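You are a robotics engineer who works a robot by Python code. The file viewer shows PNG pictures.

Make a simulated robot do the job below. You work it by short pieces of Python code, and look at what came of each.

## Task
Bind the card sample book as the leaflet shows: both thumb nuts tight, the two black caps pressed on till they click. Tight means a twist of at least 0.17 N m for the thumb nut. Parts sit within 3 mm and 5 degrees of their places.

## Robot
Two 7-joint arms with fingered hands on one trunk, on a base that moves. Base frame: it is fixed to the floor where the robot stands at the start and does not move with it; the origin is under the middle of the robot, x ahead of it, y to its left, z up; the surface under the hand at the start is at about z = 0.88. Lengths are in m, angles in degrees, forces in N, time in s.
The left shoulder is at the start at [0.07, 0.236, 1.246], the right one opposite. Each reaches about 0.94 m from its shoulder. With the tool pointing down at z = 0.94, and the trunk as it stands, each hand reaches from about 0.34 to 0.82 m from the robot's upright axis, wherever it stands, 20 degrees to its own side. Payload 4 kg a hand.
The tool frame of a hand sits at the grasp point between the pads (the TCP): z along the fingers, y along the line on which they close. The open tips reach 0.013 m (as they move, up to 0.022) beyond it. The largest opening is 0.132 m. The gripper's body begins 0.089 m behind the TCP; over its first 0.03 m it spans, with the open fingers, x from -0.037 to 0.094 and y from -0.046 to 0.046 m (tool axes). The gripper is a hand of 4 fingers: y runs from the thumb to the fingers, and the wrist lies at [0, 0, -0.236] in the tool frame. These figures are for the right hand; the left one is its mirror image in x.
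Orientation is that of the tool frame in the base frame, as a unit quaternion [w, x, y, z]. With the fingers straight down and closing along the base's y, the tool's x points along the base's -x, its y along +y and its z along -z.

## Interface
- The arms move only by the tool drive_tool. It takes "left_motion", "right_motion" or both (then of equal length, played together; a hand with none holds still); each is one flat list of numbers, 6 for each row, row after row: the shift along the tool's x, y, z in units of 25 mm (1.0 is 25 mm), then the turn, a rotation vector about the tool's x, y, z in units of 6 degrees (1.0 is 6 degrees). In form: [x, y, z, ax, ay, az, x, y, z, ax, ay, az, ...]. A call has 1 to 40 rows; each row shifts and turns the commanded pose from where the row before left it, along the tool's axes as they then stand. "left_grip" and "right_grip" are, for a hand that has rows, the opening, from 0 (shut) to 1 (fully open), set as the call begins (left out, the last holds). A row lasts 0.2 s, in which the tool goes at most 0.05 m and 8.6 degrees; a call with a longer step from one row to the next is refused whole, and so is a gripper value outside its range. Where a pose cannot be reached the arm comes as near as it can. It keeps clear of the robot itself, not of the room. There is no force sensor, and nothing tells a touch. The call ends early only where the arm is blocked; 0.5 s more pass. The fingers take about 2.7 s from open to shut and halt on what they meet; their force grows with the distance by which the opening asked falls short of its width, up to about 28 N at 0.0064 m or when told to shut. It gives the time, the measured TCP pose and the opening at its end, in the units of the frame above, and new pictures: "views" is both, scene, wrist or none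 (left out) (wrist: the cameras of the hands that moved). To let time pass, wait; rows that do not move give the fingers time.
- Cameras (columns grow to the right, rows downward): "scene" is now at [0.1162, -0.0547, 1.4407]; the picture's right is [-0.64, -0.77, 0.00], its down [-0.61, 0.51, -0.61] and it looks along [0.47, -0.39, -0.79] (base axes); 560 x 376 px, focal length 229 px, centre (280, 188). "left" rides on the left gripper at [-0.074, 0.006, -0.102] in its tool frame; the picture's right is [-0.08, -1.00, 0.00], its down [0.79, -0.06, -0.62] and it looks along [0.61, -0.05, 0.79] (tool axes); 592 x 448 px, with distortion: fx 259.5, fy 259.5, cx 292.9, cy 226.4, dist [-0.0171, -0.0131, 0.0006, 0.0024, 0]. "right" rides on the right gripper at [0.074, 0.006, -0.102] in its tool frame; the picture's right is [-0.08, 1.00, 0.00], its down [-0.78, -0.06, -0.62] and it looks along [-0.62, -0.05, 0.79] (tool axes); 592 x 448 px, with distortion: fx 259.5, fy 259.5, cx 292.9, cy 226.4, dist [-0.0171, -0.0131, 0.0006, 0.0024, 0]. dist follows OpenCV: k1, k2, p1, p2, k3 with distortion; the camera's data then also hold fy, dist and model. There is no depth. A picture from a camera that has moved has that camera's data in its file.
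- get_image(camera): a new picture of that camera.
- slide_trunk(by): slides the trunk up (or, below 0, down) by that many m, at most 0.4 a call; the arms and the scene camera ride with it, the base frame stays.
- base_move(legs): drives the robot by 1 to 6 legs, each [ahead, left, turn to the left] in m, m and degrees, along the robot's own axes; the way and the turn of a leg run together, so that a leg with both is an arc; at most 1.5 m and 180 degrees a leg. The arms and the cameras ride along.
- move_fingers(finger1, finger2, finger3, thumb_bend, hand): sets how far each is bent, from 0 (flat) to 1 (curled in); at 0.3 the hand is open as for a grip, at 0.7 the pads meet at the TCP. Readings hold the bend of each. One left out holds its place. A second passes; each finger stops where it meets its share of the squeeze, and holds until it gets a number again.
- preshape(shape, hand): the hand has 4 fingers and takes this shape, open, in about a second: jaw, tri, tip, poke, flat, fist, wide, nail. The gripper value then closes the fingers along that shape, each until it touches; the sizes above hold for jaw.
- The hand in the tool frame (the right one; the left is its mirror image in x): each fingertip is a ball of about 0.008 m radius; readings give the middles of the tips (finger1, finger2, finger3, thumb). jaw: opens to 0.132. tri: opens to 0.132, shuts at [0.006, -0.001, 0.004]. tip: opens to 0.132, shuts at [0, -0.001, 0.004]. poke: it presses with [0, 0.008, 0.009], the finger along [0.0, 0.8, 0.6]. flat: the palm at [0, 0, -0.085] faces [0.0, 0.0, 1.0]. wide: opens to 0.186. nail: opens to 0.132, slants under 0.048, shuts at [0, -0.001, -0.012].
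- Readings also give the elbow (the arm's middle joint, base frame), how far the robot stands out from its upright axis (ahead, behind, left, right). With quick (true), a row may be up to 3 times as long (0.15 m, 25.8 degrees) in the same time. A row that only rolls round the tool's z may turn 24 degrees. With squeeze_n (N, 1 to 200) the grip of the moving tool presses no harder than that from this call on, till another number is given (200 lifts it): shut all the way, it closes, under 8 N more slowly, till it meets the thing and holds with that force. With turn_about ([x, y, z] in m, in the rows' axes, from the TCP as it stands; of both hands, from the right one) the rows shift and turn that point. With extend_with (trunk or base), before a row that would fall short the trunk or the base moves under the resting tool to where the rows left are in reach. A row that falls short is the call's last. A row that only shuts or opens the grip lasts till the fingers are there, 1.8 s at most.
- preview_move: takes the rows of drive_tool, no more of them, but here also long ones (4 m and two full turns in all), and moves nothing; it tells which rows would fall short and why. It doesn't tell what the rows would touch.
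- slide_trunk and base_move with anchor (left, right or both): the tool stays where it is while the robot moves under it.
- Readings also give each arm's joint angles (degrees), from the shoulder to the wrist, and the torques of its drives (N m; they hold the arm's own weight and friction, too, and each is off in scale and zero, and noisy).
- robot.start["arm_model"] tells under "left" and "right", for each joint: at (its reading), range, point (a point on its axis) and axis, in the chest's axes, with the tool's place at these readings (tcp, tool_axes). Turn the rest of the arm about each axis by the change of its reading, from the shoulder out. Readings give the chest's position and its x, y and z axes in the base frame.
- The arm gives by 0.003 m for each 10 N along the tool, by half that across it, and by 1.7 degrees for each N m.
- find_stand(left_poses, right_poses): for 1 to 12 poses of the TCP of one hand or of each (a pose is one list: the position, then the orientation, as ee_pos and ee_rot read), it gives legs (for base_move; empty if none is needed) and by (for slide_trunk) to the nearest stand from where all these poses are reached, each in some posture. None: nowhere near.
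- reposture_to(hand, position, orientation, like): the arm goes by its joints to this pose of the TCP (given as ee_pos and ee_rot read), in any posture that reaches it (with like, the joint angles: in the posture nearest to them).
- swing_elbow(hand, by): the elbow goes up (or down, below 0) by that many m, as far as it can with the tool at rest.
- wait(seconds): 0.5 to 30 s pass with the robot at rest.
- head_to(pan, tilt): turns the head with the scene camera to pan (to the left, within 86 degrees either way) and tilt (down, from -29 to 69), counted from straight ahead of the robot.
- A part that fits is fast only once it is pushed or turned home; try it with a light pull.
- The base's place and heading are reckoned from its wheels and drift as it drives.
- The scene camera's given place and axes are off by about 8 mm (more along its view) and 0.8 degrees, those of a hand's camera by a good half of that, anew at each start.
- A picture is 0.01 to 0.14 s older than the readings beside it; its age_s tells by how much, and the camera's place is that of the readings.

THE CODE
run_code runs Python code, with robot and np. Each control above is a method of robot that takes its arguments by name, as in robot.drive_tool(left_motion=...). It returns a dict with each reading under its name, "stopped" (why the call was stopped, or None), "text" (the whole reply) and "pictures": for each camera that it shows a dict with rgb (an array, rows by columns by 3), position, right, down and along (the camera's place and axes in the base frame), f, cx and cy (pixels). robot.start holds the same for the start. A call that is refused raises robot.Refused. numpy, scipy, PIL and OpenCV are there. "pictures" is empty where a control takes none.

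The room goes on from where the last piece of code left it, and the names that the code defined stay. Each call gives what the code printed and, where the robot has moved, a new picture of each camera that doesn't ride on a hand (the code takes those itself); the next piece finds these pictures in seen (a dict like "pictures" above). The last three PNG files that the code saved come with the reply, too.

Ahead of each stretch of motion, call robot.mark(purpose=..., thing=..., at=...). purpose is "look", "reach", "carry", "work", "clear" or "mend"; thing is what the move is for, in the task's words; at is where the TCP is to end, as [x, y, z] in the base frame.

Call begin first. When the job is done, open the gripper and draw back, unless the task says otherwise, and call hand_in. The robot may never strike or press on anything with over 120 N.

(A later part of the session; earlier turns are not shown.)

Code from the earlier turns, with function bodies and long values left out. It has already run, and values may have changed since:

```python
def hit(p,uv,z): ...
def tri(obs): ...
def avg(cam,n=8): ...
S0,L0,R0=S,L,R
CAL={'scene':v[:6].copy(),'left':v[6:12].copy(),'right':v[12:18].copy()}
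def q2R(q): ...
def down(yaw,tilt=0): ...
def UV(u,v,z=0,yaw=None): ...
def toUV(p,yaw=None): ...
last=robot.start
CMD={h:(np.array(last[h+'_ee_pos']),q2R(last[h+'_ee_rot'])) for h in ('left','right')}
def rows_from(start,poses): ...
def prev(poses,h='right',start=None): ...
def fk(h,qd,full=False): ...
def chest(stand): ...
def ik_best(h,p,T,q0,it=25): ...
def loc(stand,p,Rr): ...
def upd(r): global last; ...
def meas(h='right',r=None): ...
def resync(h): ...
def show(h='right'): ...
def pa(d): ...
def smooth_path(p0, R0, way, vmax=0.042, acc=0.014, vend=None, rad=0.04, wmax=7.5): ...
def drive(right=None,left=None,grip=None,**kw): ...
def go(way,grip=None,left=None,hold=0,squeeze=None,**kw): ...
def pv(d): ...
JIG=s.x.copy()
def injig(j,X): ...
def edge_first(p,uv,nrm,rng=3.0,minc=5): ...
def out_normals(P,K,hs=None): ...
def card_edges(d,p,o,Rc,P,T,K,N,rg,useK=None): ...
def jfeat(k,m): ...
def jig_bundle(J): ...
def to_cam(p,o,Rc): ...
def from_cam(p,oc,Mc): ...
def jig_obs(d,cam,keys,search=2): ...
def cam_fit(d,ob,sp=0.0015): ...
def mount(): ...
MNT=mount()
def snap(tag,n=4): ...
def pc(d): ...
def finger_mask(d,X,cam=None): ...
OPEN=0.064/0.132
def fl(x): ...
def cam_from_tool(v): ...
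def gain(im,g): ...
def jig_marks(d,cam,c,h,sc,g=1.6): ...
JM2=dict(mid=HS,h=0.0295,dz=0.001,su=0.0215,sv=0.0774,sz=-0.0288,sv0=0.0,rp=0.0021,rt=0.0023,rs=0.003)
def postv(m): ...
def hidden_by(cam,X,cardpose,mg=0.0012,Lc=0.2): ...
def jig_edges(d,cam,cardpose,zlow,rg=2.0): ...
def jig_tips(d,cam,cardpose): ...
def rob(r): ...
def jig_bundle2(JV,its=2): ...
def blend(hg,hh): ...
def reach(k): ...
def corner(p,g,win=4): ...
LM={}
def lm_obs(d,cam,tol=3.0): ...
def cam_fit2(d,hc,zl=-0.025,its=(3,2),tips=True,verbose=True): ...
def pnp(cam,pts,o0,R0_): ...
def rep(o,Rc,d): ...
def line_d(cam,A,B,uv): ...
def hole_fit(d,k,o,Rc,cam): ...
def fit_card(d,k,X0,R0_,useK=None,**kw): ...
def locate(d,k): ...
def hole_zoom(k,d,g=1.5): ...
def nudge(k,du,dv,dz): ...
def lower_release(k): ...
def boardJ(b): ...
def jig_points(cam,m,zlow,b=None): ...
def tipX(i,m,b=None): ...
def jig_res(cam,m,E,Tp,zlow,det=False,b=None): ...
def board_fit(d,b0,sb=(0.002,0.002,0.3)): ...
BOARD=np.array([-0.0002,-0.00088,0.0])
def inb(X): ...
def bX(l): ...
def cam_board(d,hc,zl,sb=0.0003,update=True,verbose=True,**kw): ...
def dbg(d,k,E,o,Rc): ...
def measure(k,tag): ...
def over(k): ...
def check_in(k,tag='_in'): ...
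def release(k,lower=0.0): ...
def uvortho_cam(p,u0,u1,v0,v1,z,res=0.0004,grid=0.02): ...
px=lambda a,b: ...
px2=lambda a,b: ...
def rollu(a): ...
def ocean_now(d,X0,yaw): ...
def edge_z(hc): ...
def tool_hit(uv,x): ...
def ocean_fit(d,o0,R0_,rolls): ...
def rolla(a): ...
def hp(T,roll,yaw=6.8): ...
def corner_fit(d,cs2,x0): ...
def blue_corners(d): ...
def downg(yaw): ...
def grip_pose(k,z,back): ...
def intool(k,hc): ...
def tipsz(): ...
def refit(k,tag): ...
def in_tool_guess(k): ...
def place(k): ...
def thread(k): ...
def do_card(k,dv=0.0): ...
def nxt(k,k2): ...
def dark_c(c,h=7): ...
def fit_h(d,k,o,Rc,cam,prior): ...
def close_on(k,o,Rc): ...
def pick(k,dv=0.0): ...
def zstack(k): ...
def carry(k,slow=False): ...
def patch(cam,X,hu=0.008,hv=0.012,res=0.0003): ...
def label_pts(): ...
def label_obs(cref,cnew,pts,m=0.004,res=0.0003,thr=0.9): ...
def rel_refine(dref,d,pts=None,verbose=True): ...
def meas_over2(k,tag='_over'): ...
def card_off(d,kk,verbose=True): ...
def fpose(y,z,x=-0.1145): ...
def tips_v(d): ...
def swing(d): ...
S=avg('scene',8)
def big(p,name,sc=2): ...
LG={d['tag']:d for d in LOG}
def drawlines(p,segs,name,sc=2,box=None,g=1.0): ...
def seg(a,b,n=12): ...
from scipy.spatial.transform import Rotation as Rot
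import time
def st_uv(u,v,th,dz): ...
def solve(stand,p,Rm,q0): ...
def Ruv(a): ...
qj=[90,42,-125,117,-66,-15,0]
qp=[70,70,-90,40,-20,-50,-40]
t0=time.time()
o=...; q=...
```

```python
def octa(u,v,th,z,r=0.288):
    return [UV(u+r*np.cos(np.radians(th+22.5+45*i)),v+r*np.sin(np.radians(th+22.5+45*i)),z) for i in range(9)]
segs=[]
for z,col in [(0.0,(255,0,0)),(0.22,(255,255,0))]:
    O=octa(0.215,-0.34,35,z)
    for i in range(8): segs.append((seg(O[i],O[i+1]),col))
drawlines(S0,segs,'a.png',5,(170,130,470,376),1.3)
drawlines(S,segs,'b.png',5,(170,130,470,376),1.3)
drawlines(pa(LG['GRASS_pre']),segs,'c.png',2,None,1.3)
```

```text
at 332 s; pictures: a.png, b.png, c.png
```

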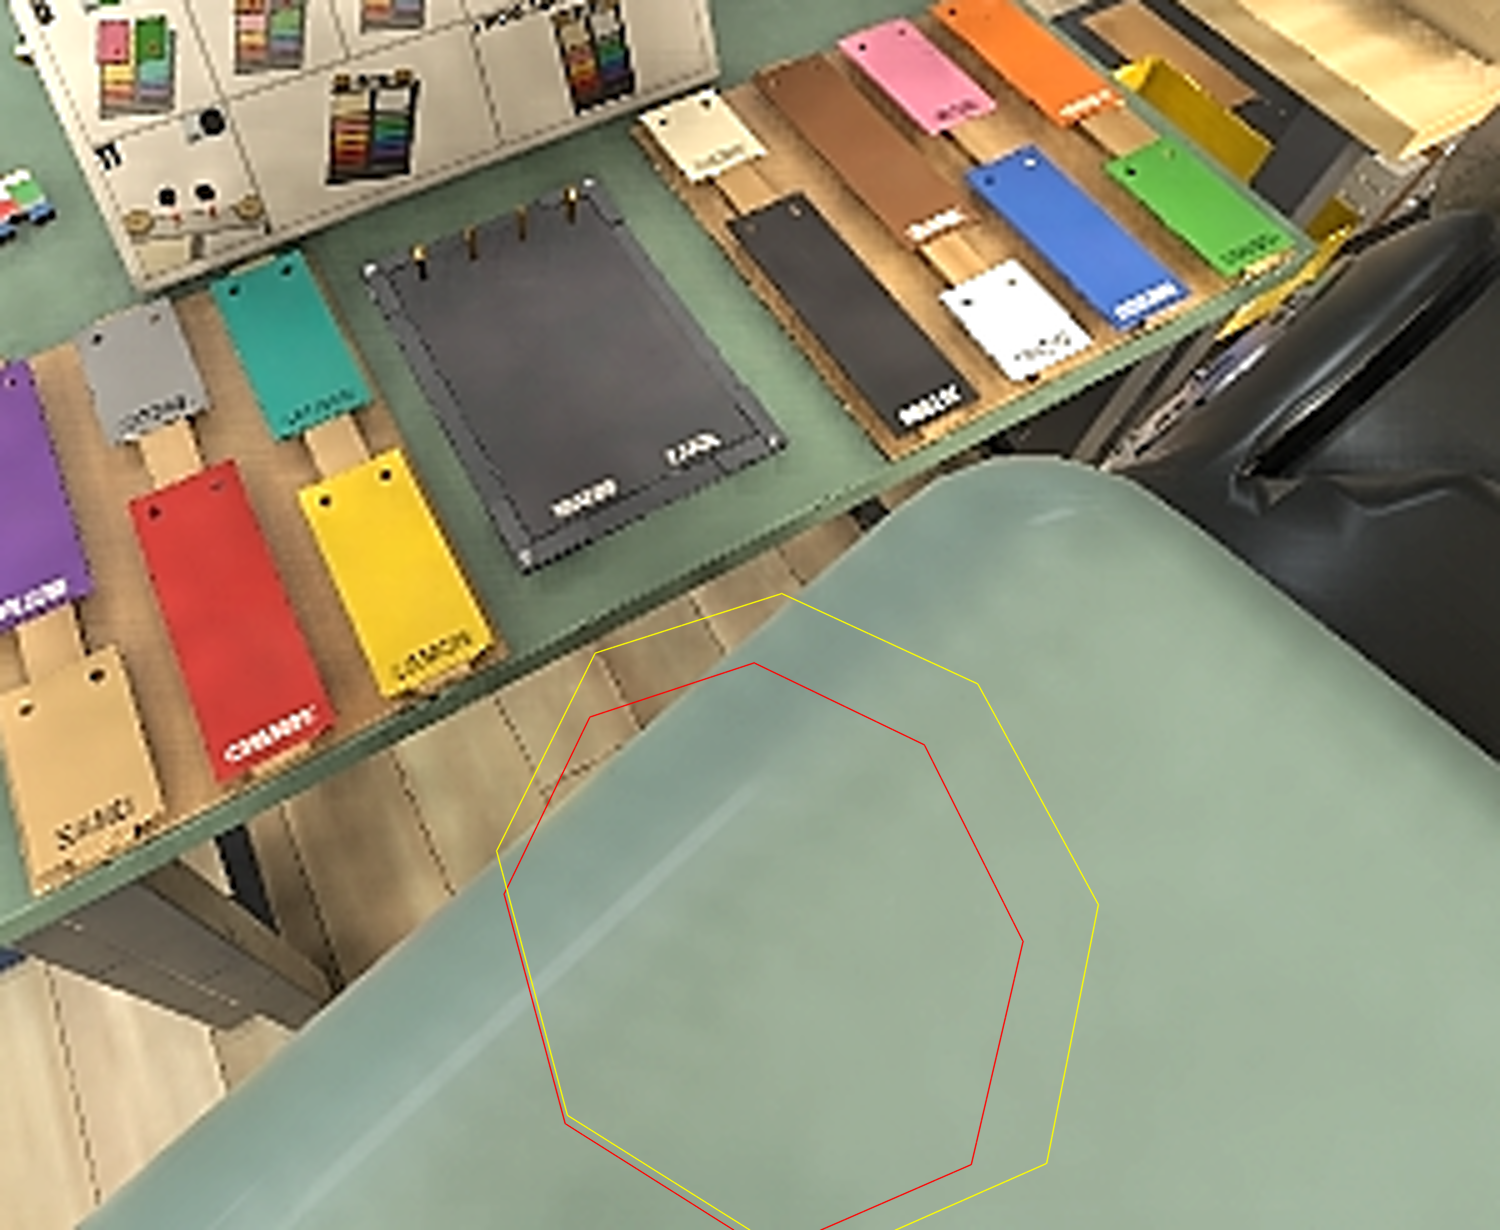

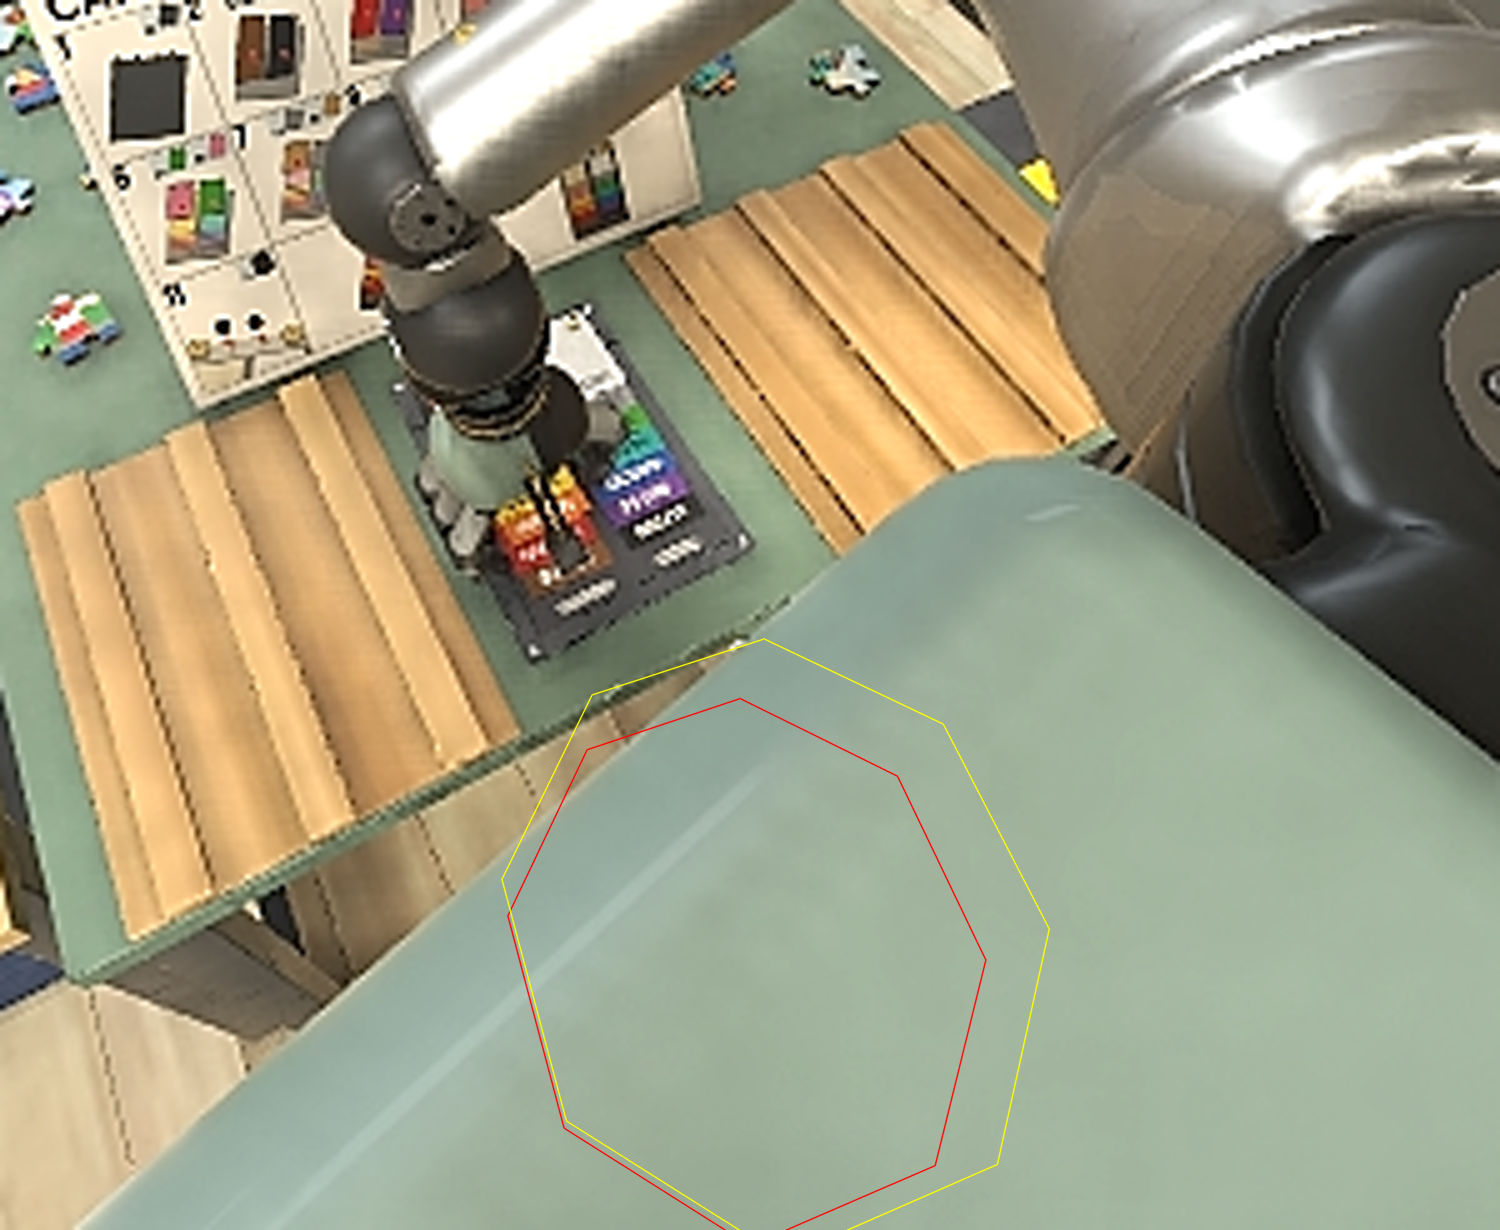

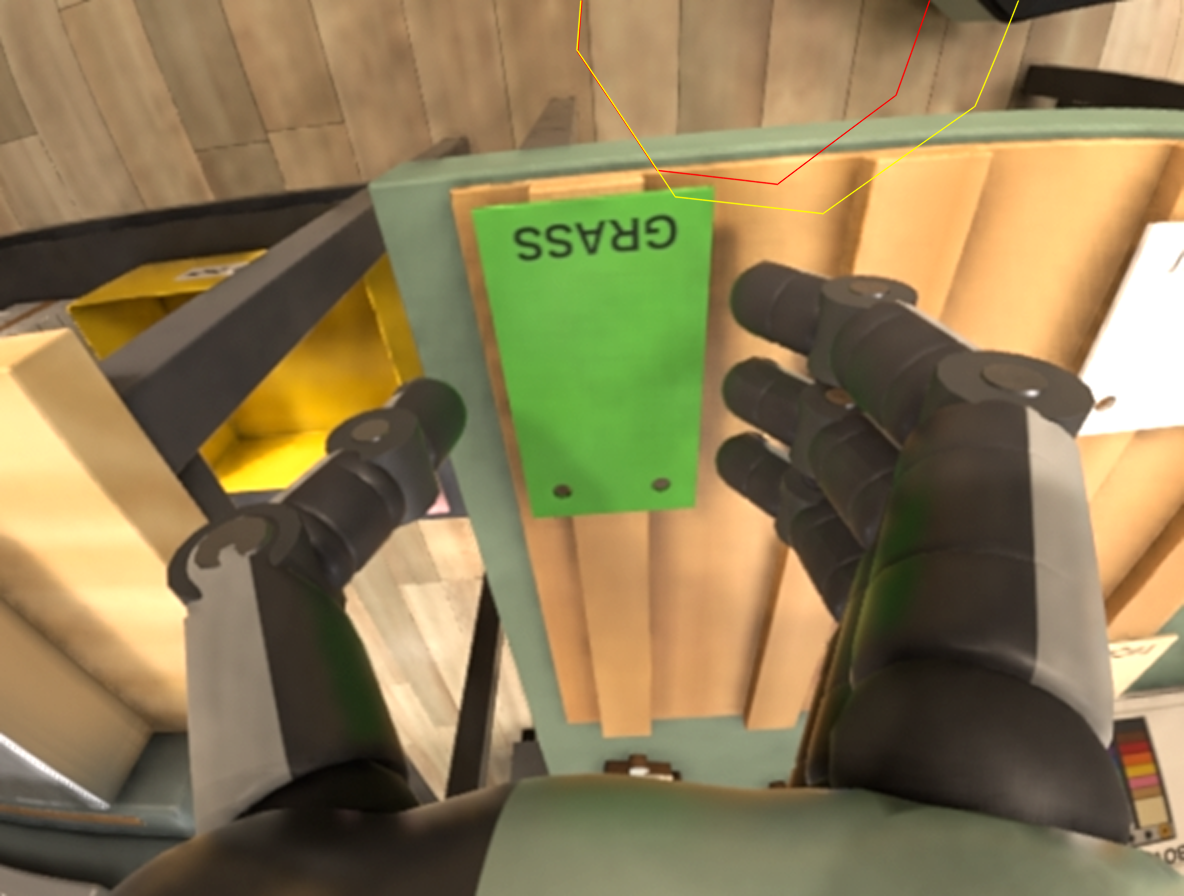

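```python
import dis,io
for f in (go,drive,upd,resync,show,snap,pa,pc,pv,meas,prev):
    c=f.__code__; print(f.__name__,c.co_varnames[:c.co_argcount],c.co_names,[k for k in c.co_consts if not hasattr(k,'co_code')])
print(CMD); print(JIG,JM2,CAL,MNT,BOARD,OPEN)
dis.dis(drive)
```

```text
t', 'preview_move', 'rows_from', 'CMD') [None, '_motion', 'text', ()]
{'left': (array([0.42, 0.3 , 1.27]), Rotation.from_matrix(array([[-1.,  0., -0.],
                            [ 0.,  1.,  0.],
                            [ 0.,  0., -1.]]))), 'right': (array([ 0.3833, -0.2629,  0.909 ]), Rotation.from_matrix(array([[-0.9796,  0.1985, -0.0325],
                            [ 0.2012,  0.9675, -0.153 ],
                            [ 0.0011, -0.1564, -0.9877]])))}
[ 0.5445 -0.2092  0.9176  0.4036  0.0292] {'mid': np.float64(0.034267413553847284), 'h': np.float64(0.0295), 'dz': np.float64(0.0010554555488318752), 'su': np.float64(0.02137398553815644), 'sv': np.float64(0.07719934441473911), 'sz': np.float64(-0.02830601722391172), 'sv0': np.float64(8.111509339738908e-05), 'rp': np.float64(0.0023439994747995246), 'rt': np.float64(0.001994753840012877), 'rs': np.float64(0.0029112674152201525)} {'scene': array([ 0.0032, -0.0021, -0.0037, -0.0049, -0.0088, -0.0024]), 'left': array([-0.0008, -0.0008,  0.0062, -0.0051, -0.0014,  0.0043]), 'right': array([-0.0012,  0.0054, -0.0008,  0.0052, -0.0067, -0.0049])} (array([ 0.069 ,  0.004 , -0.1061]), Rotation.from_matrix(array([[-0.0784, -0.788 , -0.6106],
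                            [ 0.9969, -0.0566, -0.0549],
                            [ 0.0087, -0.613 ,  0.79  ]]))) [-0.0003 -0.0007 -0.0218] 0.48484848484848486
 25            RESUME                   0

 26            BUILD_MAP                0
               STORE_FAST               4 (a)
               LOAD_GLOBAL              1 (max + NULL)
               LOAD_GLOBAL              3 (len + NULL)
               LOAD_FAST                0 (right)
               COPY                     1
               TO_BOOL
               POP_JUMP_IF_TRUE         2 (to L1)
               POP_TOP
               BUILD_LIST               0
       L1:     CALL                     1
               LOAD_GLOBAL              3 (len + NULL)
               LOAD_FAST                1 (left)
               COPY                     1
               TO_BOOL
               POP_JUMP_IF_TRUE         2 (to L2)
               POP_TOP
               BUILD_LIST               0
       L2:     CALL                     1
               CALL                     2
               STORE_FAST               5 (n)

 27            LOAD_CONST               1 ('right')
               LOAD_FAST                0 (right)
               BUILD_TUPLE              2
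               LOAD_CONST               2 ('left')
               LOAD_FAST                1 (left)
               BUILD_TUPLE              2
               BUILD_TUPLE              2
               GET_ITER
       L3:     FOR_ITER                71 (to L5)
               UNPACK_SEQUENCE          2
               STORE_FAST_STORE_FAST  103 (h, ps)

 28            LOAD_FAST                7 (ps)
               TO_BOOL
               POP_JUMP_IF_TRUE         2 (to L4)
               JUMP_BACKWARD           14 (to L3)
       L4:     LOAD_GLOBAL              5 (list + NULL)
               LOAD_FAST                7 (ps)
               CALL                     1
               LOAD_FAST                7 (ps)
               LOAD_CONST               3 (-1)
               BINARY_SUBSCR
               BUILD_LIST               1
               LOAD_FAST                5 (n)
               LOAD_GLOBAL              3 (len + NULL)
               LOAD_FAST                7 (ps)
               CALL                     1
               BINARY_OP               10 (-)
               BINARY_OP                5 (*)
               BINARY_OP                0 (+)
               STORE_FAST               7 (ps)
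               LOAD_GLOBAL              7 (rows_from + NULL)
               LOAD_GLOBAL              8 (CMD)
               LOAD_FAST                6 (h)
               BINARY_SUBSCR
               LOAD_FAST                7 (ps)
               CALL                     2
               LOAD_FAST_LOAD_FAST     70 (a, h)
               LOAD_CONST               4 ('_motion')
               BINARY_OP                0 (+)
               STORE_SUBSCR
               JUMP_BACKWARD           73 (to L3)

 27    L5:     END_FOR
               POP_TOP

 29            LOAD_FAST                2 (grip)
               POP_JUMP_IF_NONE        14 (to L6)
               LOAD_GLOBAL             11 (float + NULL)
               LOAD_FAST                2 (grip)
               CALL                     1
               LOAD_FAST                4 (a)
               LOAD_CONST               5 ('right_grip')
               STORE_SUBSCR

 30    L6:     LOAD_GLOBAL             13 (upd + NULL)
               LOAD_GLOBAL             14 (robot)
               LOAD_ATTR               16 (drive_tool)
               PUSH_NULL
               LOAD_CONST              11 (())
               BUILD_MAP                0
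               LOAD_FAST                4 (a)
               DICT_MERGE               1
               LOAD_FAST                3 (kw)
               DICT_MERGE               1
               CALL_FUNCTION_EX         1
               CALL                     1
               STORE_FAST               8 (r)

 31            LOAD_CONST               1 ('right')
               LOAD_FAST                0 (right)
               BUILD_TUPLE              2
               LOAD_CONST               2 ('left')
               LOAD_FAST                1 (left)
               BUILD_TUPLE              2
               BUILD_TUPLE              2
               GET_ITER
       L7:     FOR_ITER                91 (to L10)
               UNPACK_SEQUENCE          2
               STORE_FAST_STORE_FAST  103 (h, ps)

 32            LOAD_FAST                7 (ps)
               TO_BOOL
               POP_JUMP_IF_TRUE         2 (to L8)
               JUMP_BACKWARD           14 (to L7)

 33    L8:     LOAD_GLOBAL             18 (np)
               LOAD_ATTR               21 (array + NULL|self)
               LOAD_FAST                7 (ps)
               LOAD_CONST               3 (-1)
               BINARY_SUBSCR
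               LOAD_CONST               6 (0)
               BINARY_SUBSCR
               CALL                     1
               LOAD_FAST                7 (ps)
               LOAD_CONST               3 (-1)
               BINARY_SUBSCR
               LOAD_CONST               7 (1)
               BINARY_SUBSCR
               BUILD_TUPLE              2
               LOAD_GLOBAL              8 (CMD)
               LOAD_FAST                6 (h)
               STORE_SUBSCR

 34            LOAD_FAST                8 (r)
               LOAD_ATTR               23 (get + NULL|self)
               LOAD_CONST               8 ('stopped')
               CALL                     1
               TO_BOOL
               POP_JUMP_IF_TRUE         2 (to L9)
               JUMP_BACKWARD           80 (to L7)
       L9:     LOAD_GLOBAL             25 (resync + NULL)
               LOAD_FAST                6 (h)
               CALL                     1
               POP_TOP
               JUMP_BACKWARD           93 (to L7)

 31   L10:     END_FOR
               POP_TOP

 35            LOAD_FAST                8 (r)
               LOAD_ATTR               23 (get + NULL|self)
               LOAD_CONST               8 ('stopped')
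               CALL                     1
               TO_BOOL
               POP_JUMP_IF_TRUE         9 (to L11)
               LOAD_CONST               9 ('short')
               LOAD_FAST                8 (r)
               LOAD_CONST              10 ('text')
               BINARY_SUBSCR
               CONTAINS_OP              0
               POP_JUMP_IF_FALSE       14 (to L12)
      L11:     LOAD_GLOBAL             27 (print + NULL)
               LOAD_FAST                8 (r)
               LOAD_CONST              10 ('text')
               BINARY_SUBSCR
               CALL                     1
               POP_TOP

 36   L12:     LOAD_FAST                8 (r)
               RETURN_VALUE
at 332 s; pictures: none, as the robot has not moved
```

```python
p0,Rc=CMD['right']; u0=toUV(p0)
way=[(UV(u0[0],u0[1]+0.005,u0[2]+0.006),Rc),(UV(u0[0],u0[1]+0.006,u0[2]+0.05),Rc),(UV(0.43,-0.26,1.05),down(5)),(np.array([0.35,-0.53,1.10]),down(55))]
ps=smooth_path(p0,Rc,way,rad=0.04)
print(len(ps)); print(prev(ps))
for p_,r_ in ps[:8]: print(toUV(p_))
```

```text
13
right hand would fall short: row 9, 10, 11, 12, 13 (row 9: joint 3, 5 at its end (1 is at the shoulder); short by 0.023 m and 6.0 degrees; another posture of the arm reaches the last pose; with extend_with the robot looks for a place from which the rows are in reach)
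right fingertips at the last pose, as now bent (base frame): [[0.305, -0.525, 1.094], [0.318, -0.507, 1.094], [0.332, -0.488, 1.093], [0.384, -0.553, 1.096]]
[ 0.4295 -0.173   0.9219]
[ 0.4296 -0.1739  0.9495]
[ 0.4297 -0.1943  0.9822]
[ 0.4298 -0.2233  1.0123]
[ 0.4306 -0.2544  1.0401]
[ 0.4327 -0.2811  1.0545]
[ 0.4357 -0.3071  1.0627]
[ 0.4391 -0.3348  1.0702]
at 332 s; pictures: scene
```

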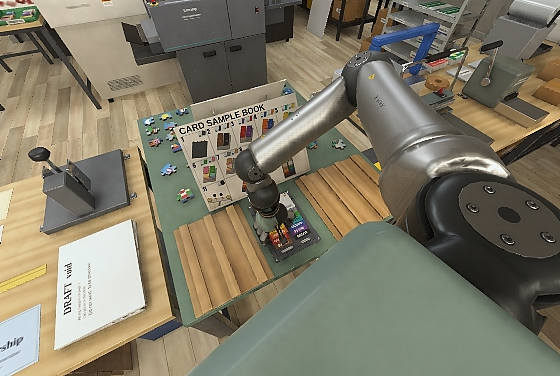

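```python
def trace(stand,way,q0,step=0.03,verbose=False):
    q=np.array(q0,float); res_=[]
    for (a,Ra),(b,Rb) in zip(way[:-1],way[1:]):
        n=max(1,int(np.ceil(np.linalg.norm(b-a)/step)))
        for i in range(1,n+1):
            t=i/n; P_=a+(b-a)*t; Rr=Rot.from_rotvec((Rb*Ra.inv()).as_rotvec()*t)*Ra
            qq,m=solve(stand,P_,Rr,q)
            if qq is not None: q=qq
            res_.append((m,q.copy(),toUV(P_)))
            if verbose: print(toUV(P_),round(m,1),np.round(q).astype(int))
    return res_
for (u,v,th,dz) in [(0.215,-0.33,35,0.136),(0.24,-0.33,25,0.136),(0.27,-0.335,15,0.136),(0.24,-0.33,25,0.2),(0.27,-0.335,18,0.2)]:
    st=st_uv(u,v,th,dz)
    way=[(UV(0.5445,-0.209,0.91),Ruv(90)),(UV(0.5445,-0.209,0.96),Ruv(90)),(UV(0.57,-0.40,0.96),Ruv(90)),(UV(0.62,-0.50,0.96),Ruv(90)),(UV(0.95,-0.55,0.96),Ruv(90)),(UV(1.013,-0.567,0.91),Ruv(90))]
    r=trace(st,way,[90,14,-122,113,-60,-12,36]); i=int(np.argmin([x[0] for x in r]))
    print((u,v,th,dz),[int(x[0]) for x in r],np.round(r[i][1]).astype(int),r[i][2])
```

```text
(0.215, -0.33, 35, 0.136) [19, 16, 12, 9, 6, 3, 1, -50, -50, -50, -50, 0, 2, 6, 10, 14, 19, 24, 29, 27, 23, 18, 14, 10, 6, -1, -50, -50] [ 69  59 -96 144 -84 -26  29] [ 0.5664 -0.3727  0.96  ]
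(0.24, -0.33, 25, 0.136) [23, 21, 17, 14, 10, 7, 4, 2, 0, 0, 0, 1, 2, 7, 11, 15, 15, 16, 16, 17, 17, 18, 18, 19, 19, 20, 21, 22] [  94   52 -126  144  -67  -24   21] [ 0.5825 -0.425   0.96  ]
(0.27, -0.335, 15, 0.136) [17, 17, 20, 18, 15, 11, 8, 5, 3, 2, 2, 3, 4, 8, 12, 17, 18, 19, 19, 19, 20, 20, 20, 20, 20, 21, 21, 21] [  95   42 -126  141  -66  -22   18] [ 0.595 -0.45   0.96 ]
(0.24, -0.33, 25, 0.2) [22, 23, 23, 22, 18, 15, 13, 11, 9, 9, 9, 10, 11, 15, 19, 23, 23, 23, 23, 23, 24, 24, 24, 24, 24, 25, 26, 9] [  78   53 -121  135  -64  -33   11] [ 0.5825 -0.425   0.96  ]
(0.27, -0.335, 18, 0.2) [20, 20, 22, 22, 21, 18, 15, 12, 10, 10, 9, 10, 11, 14, 18, 22, 22, 23, 23, 23, 24, 24, 24, 24, 24, 25, 25, 15] [  79   47 -122  134  -64  -32    9] [ 0.595 -0.45   0.96 ]
at 332 s; pictures: none, as the robot has not moved
```

```python
way=[(UV(u0[0],u0[1]+0.006,u0[2]+0.004),Rc),(UV(u0[0],u0[1]+0.007,u0[2]+0.045),Rc),(UV(0.43,-0.22,0.965),down(5)),(np.array([0.335,-0.405,0.965]),down(70))]
ps=smooth_path(p0,Rc,way,rad=0.025,acc=0.008)
for p_,r_ in ps[:8]: print(toUV(p_))
r=robot.preview_move(right_motion=rows_from(CMD['right'],ps)); print(r['text'])
if 'fall short' not in r['text'] or 'no row' in r['text']:
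    robot.mark(purpose='clear',thing='warm cards',at=[0.335,-0.405,0.965])
    drive(ps); show()
```

```text
[ 0.4295 -0.1731  0.915 ]
[ 0.4295 -0.1711  0.9303]
[ 0.4296 -0.1772  0.9507]
[ 0.4297 -0.1867  0.9569]
[ 0.4297 -0.2042  0.9613]
[ 0.4284 -0.2256  0.9642]
[ 0.4273 -0.2347  0.9648]
[ 0.4257 -0.2454  0.965 ]
every row is in reach
right fingertips at the last pose, as now bent (base frame): [[0.291, -0.412, 0.959], [0.298, -0.391, 0.959], [0.307, -0.369, 0.958], [0.374, -0.418, 0.961]]
t 335.9 right uvz [ 0.4116 -0.3261  0.9632] err mm [-0.3  0.3 -1.8] deg [-0.17  0.32 -0.2 ] w 0.0634 j [96.4, 83.6, -120.4, 125.7, -69.9, -13.1, -30.3]
at 336 s; pictures: scene
```

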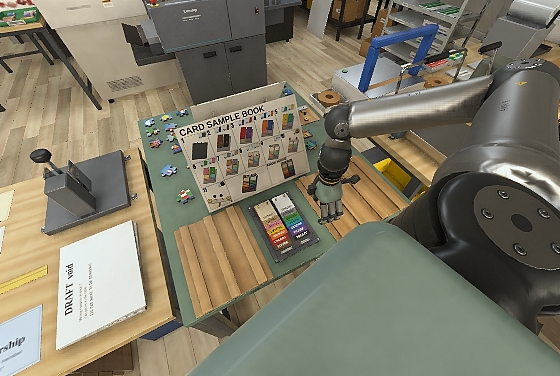

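```python
print(last['right_elbow'],last['stands out'])
S2=avg('scene',6); big(S2,'a.png',2.5)
dA=snap('pre_base'); big(dA['p'],'b.png',2)
```

```text
[0.1377, -0.5797, 1.3797] [0.521, 0.288, 0.569, 0.652]
at 336 s; pictures: a.png, b.png
```

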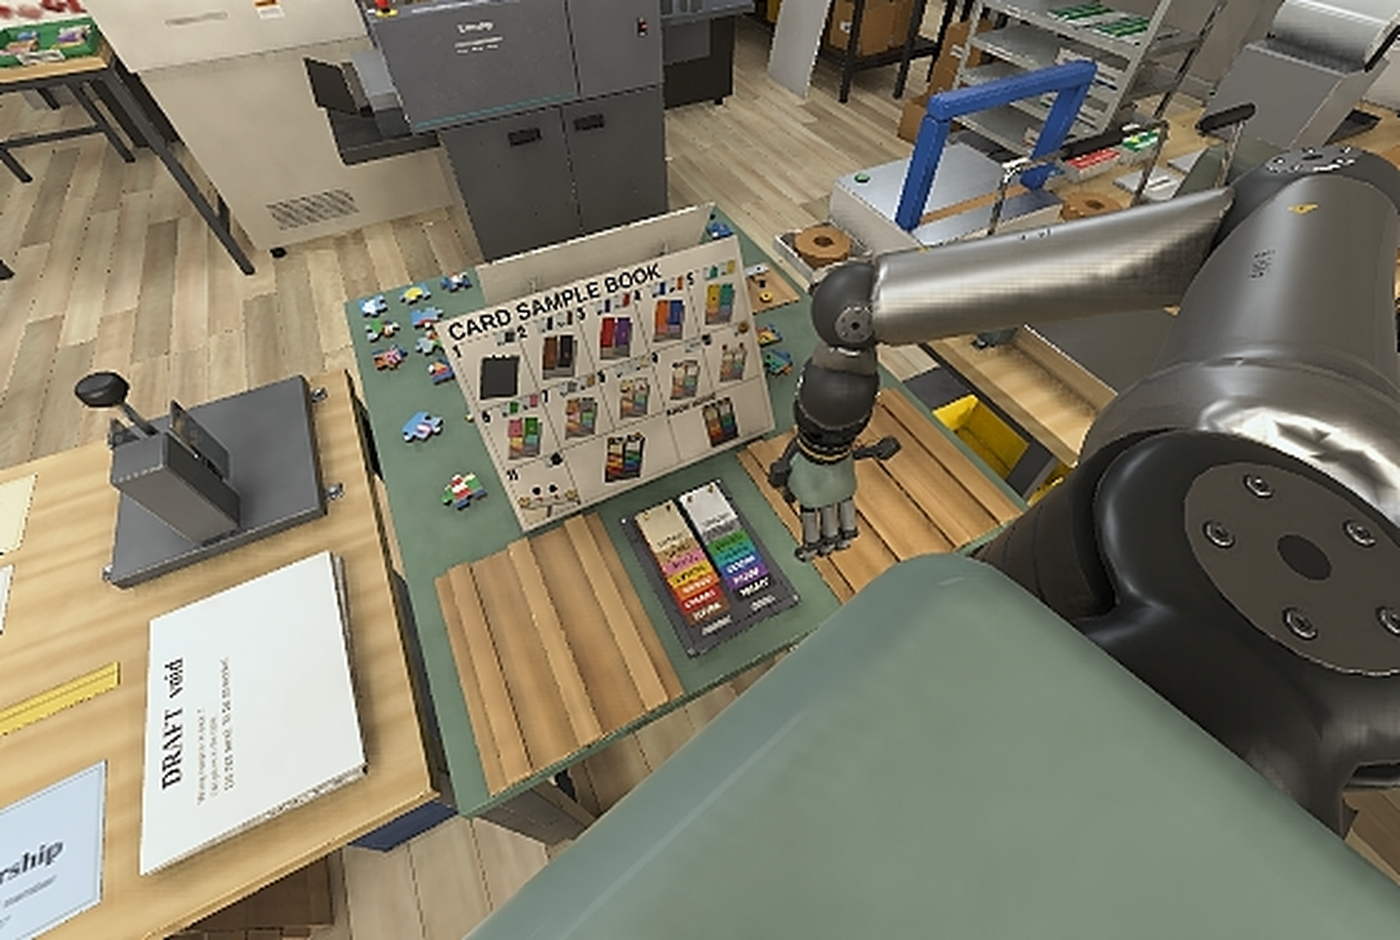

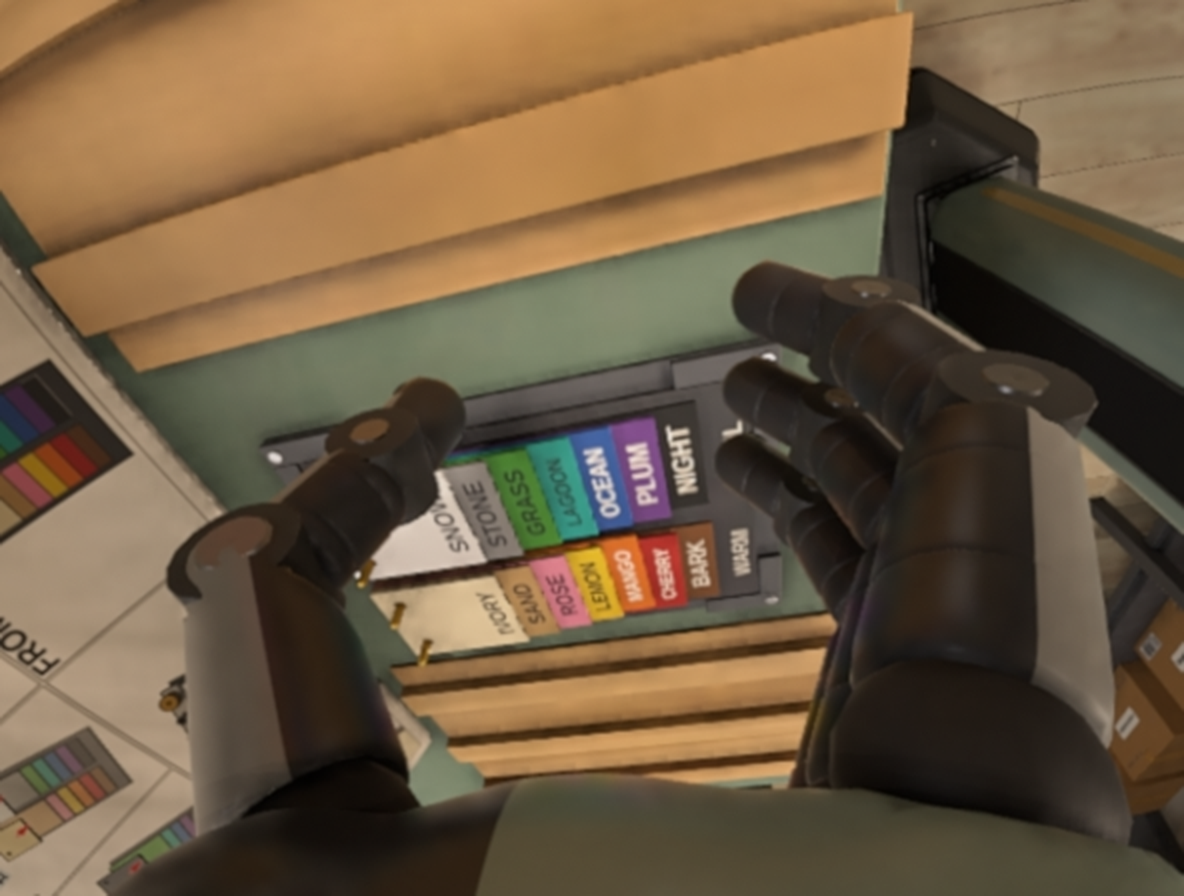

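```python
for n,a,b in [('handle R',(1183,31),(1120,133)),('handle L',(1112,48),(1063,150)),('sealer top R',(1222,20),(1165,125)),('lever',(1318,12),(1250,112))]:
    X,r=tri([(S0,np.array(a)/2.5),(S2,np.array(b)/2.5)]); print(n,toUV(X),r)
X=hit(S2,np.array([908,225])/2.5,1.08); print('arch foot',toUV(X))
# base leg as a twist
tgt=UV(0.27,-0.325,0)[:2]; od=np.array(last['robot x, y, heading']); th=np.radians(8-od[2])
d=Rot.from_euler('z',-od[2],degrees=True).apply([*(tgt-od[:2]),0])[:2]
Vm=np.array([[np.sin(th),-(1-np.cos(th))],[1-np.cos(th),np.sin(th)]])/th
leg=np.linalg.solve(Vm,d); print(tgt,leg,np.degrees(th))
for t in np.linspace(0.001,1,6):
    a=th*t; Vt=np.array([[np.sin(a),-(1-np.cos(a))],[1-np.cos(a),np.sin(a)]])/th
    b=Vt@leg; Rr=Rot.from_euler('z',a)
    print(toUV(np.r_[b,0])[:2],'hand',toUV(np.r_[b,0]+Rr.apply([0.335,-0.405,1.025])),'elbow',toUV(np.r_[b,0]+Rr.apply([0.138,-0.58,1.44])),'left',toUV(np.r_[b,0]+Rr.apply([0.42,0.3,1.33])))
```

```text
handle R [ 0.7067 -1.1382  1.1631] [array([-1.4, -0.4]), array([1.2, 0.4])]
handle L [ 0.7319 -1.035   1.1484] [array([-0.1, -0. ]), array([0.1, 0. ])]
sealer top R [ 0.6902 -1.2113  1.1699] [array([0.9, 0.1]), array([-0.8, -0.2])]
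lever [ 0.666  -1.424   1.1604] [array([0.1, 0. ]), array([-0.1, -0. ])]
arch foot [ 0.7549 -0.7477  1.08  ]
[ 0.1965 -0.374 ] [ 0.1709 -0.3894] 7.9
[ 0.0002 -0.0003] hand [ 0.4122 -0.3268  1.025 ] elbow [ 0.2559 -0.5389  1.44  ] left [0.3486 0.3805 1.33  ]
[ 0.0508 -0.0686] hand [ 0.4715 -0.3836  1.025 ] elbow [ 0.3212 -0.6     1.44  ] left [0.3886 0.3216 1.33  ]
[ 0.1032 -0.1355] hand [ 0.5325 -0.4388  1.025 ] elbow [ 0.3881 -0.6592  1.44  ] left [0.4301 0.2639 1.33  ]
[ 0.1574 -0.2009] hand [ 0.5949 -0.4923  1.025 ] elbow [ 0.4566 -0.7166  1.44  ] left [0.4732 0.2073 1.33  ]
[ 0.2134 -0.2648] hand [ 0.6587 -0.544   1.025 ] elbow [ 0.5267 -0.772   1.44  ] left [0.5178 0.152  1.33  ]
[ 0.2711 -0.3272] hand [ 0.724  -0.5939  1.025 ] elbow [ 0.5983 -0.8256  1.44  ] left [0.5639 0.0979 1.33  ]
at 336 s; pictures: none, as the robot has not moved
```

```python
robot.mark(purpose='reach',thing='clamp bar',at=[float(x) for x in UV(0.724,-0.594,1.025)])
r=upd(robot.slide_trunk(by=0.06)); print(r['stopped'],r['chest position'],r['right_ee_pos'])
r=upd(robot.base_move(legs=[[float(leg[0]),float(leg[1]),7.9]])); print(r['text'])
resync('right'); resync('left'); show()
```

```text
None [0.0035, -0.0009, 1.4453] [0.3372, -0.4031, 1.0213]
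time: 340.4
left_ee_pos: [0.5717, -0.012, 1.3303]
left_ee_rot: [-0.002, -0.069, 0.998, 0.001]
left_gripper_width: 0.1319
left_shape: jaw
left_bend: [0.3, 0.3, 0.3, 0.3]
left_fingertips: [[-0.0226, 0.0746, 0.0054], [0.0007, 0.0743, 0.0046], [0.0233, 0.0737, 0.0054], [-0.0003, -0.0761, 0.0035]]
left_joint angles: [155.1, 50.2, -134.9, 122.7, -79.5, 36.4, -120.0]
left_joint torques: [12.91, -9.33, 6.3, -2.95, -0.22, -0.08, 0.09]
left_elbow: [0.3176, 0.1427, 1.6534]
right_ee_pos: [0.5846, -0.7225, 1.0219]
right_ee_rot: [-0.001, -0.627, 0.779, 0.001]
right_gripper_width: 0.0634
right_shape: jaw
right_bend: [0.5, 0.51, 0.51, 0.51]
right_fingertips: [[0.0234, 0.0399, 0.0051], [-0.0001, 0.0408, 0.0048], [-0.0228, 0.0394, 0.0059], [-0.0002, -0.0407, 0.0034]]
right_joint angles: [100.0, 83.5, -124.0, 125.8, -69.6, -12.9, -30.1]
right_joint torques: [10.03, -3.59, 7.65, 3.35, -0.13, 0.01, 0.08]
right_elbow: [0.4109, -0.9221, 1.4422]
trunk travel left (down, up): [-0.925, 0.015]
robot x, y, heading: [0.1961, -0.368, 7.8]
stands out: [0.521, 0.288, 0.568, 0.653]
chest position: [0.2001, -0.3684, 1.4453]
chest axes: [[0.9905, 0.1378, -0.0028], [-0.1378, 0.9905, 0.0013], [0.003, -0.0009, 1.0]]
head pan, tilt: [-39.8, 52.4]
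t 340.4 right uvz [ 0.722  -0.5852  1.0219] err mm [0. 0. 0.] deg [0. 0. 0.] w 0.0634 j [100.0, 83.5, -124.0, 125.8, -69.6, -12.9, -30.1]
at 340 s; pictures: scene
```

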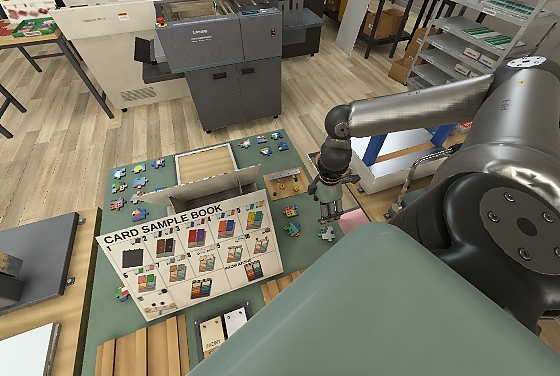

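```python
S3=avg('scene',10); big(S3,'a.png',2.5)
dB=snap('post_base',6); big(dB['p'],'b.png',2)
L3=avg('left',8); big(L3,'c.png',2)
```

```text
at 340 s; pictures: a.png, b.png, c.png
```

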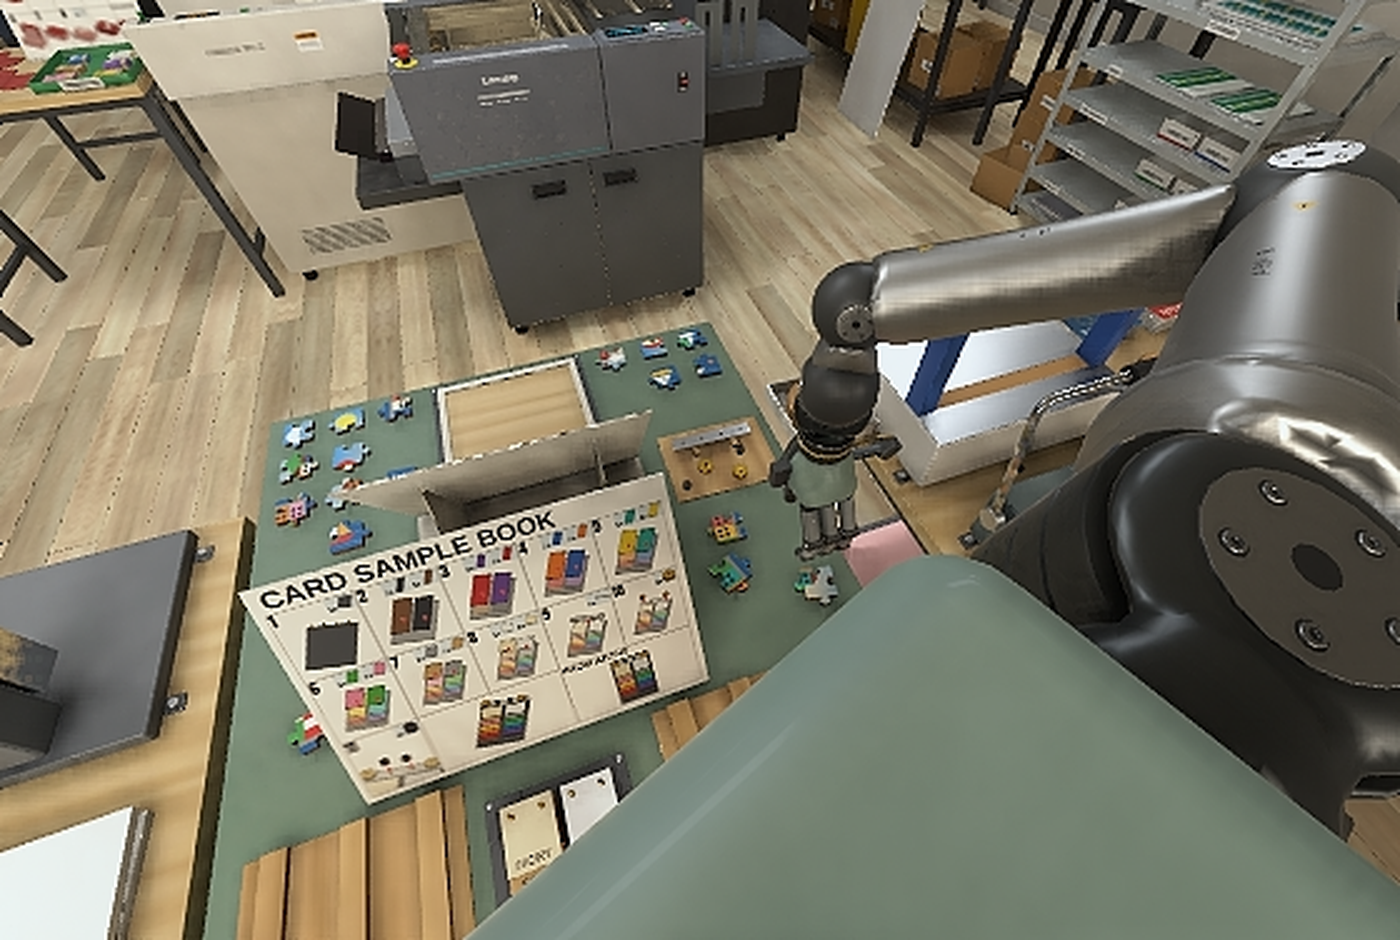

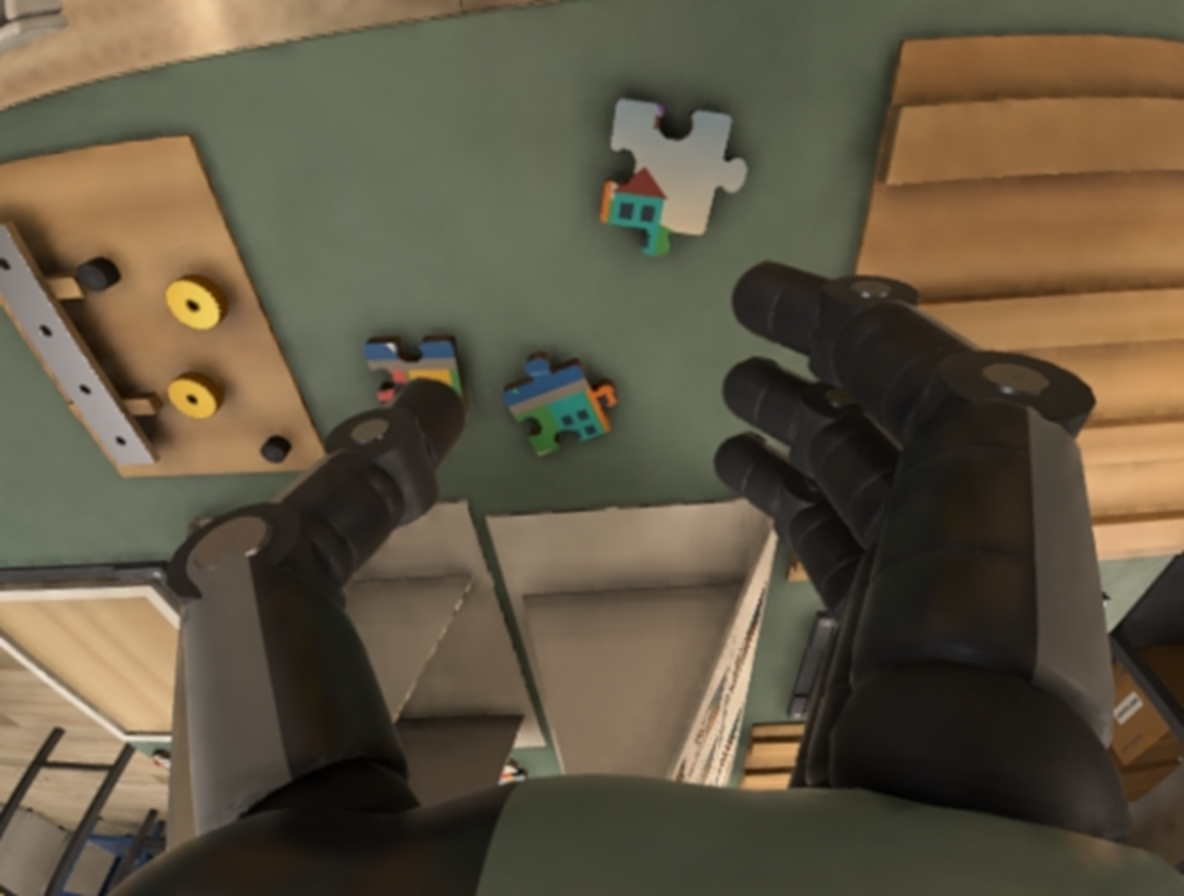

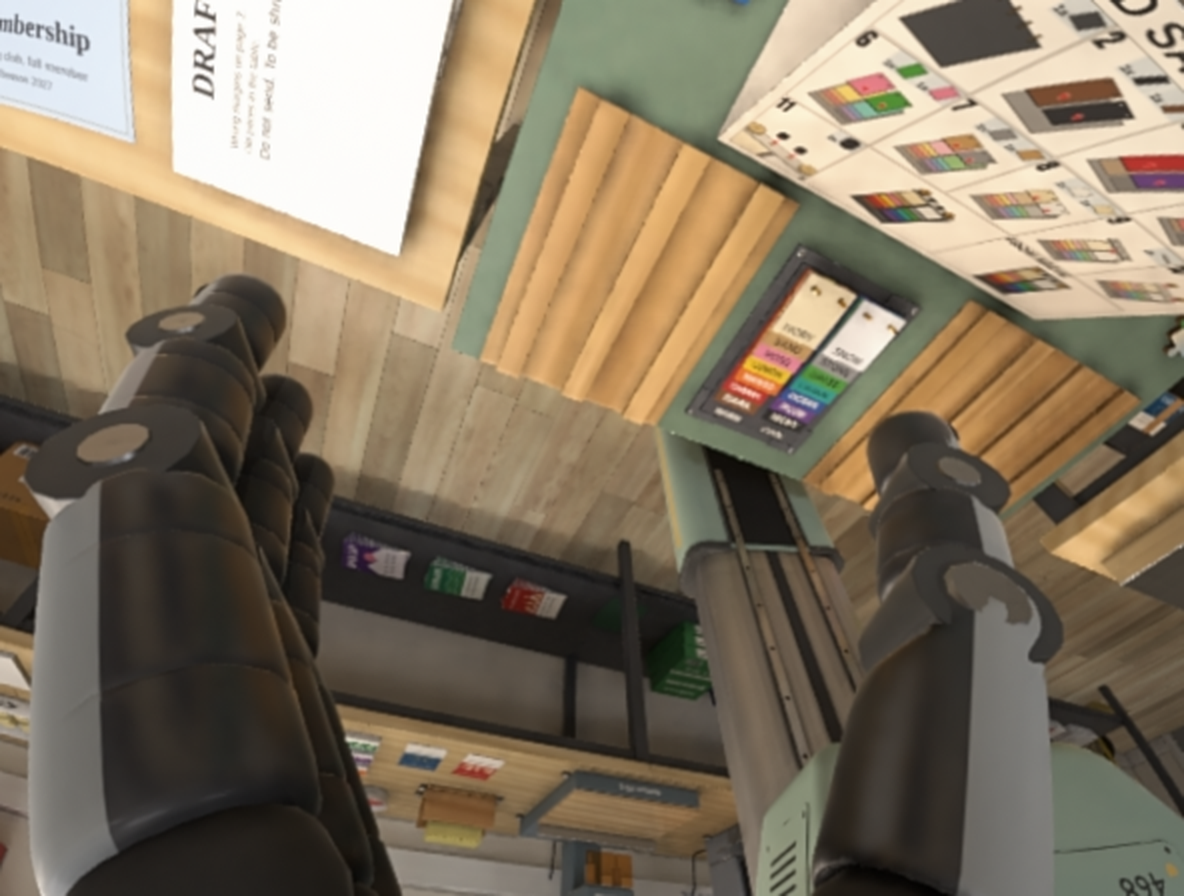

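```python
def zoom(p,box,sc,name,g=1.0,segs=()):
    drawlines(p,list(segs),name,sc,box,g)
zoom(dB['p'],(0,60,180,250),7,'a.png',1.2)
zoom(S3,(255,160,320,205),20,'b.png',1.2)
cB=pa(dB); print(toUV(cB['position']), toUV(pc(dB)['position']) if True else '')
```

```text
[ 0.7199 -0.6568  1.1291] [ 0.718  -0.6541  1.128 ]
at 340 s; pictures: a.png, b.png
```

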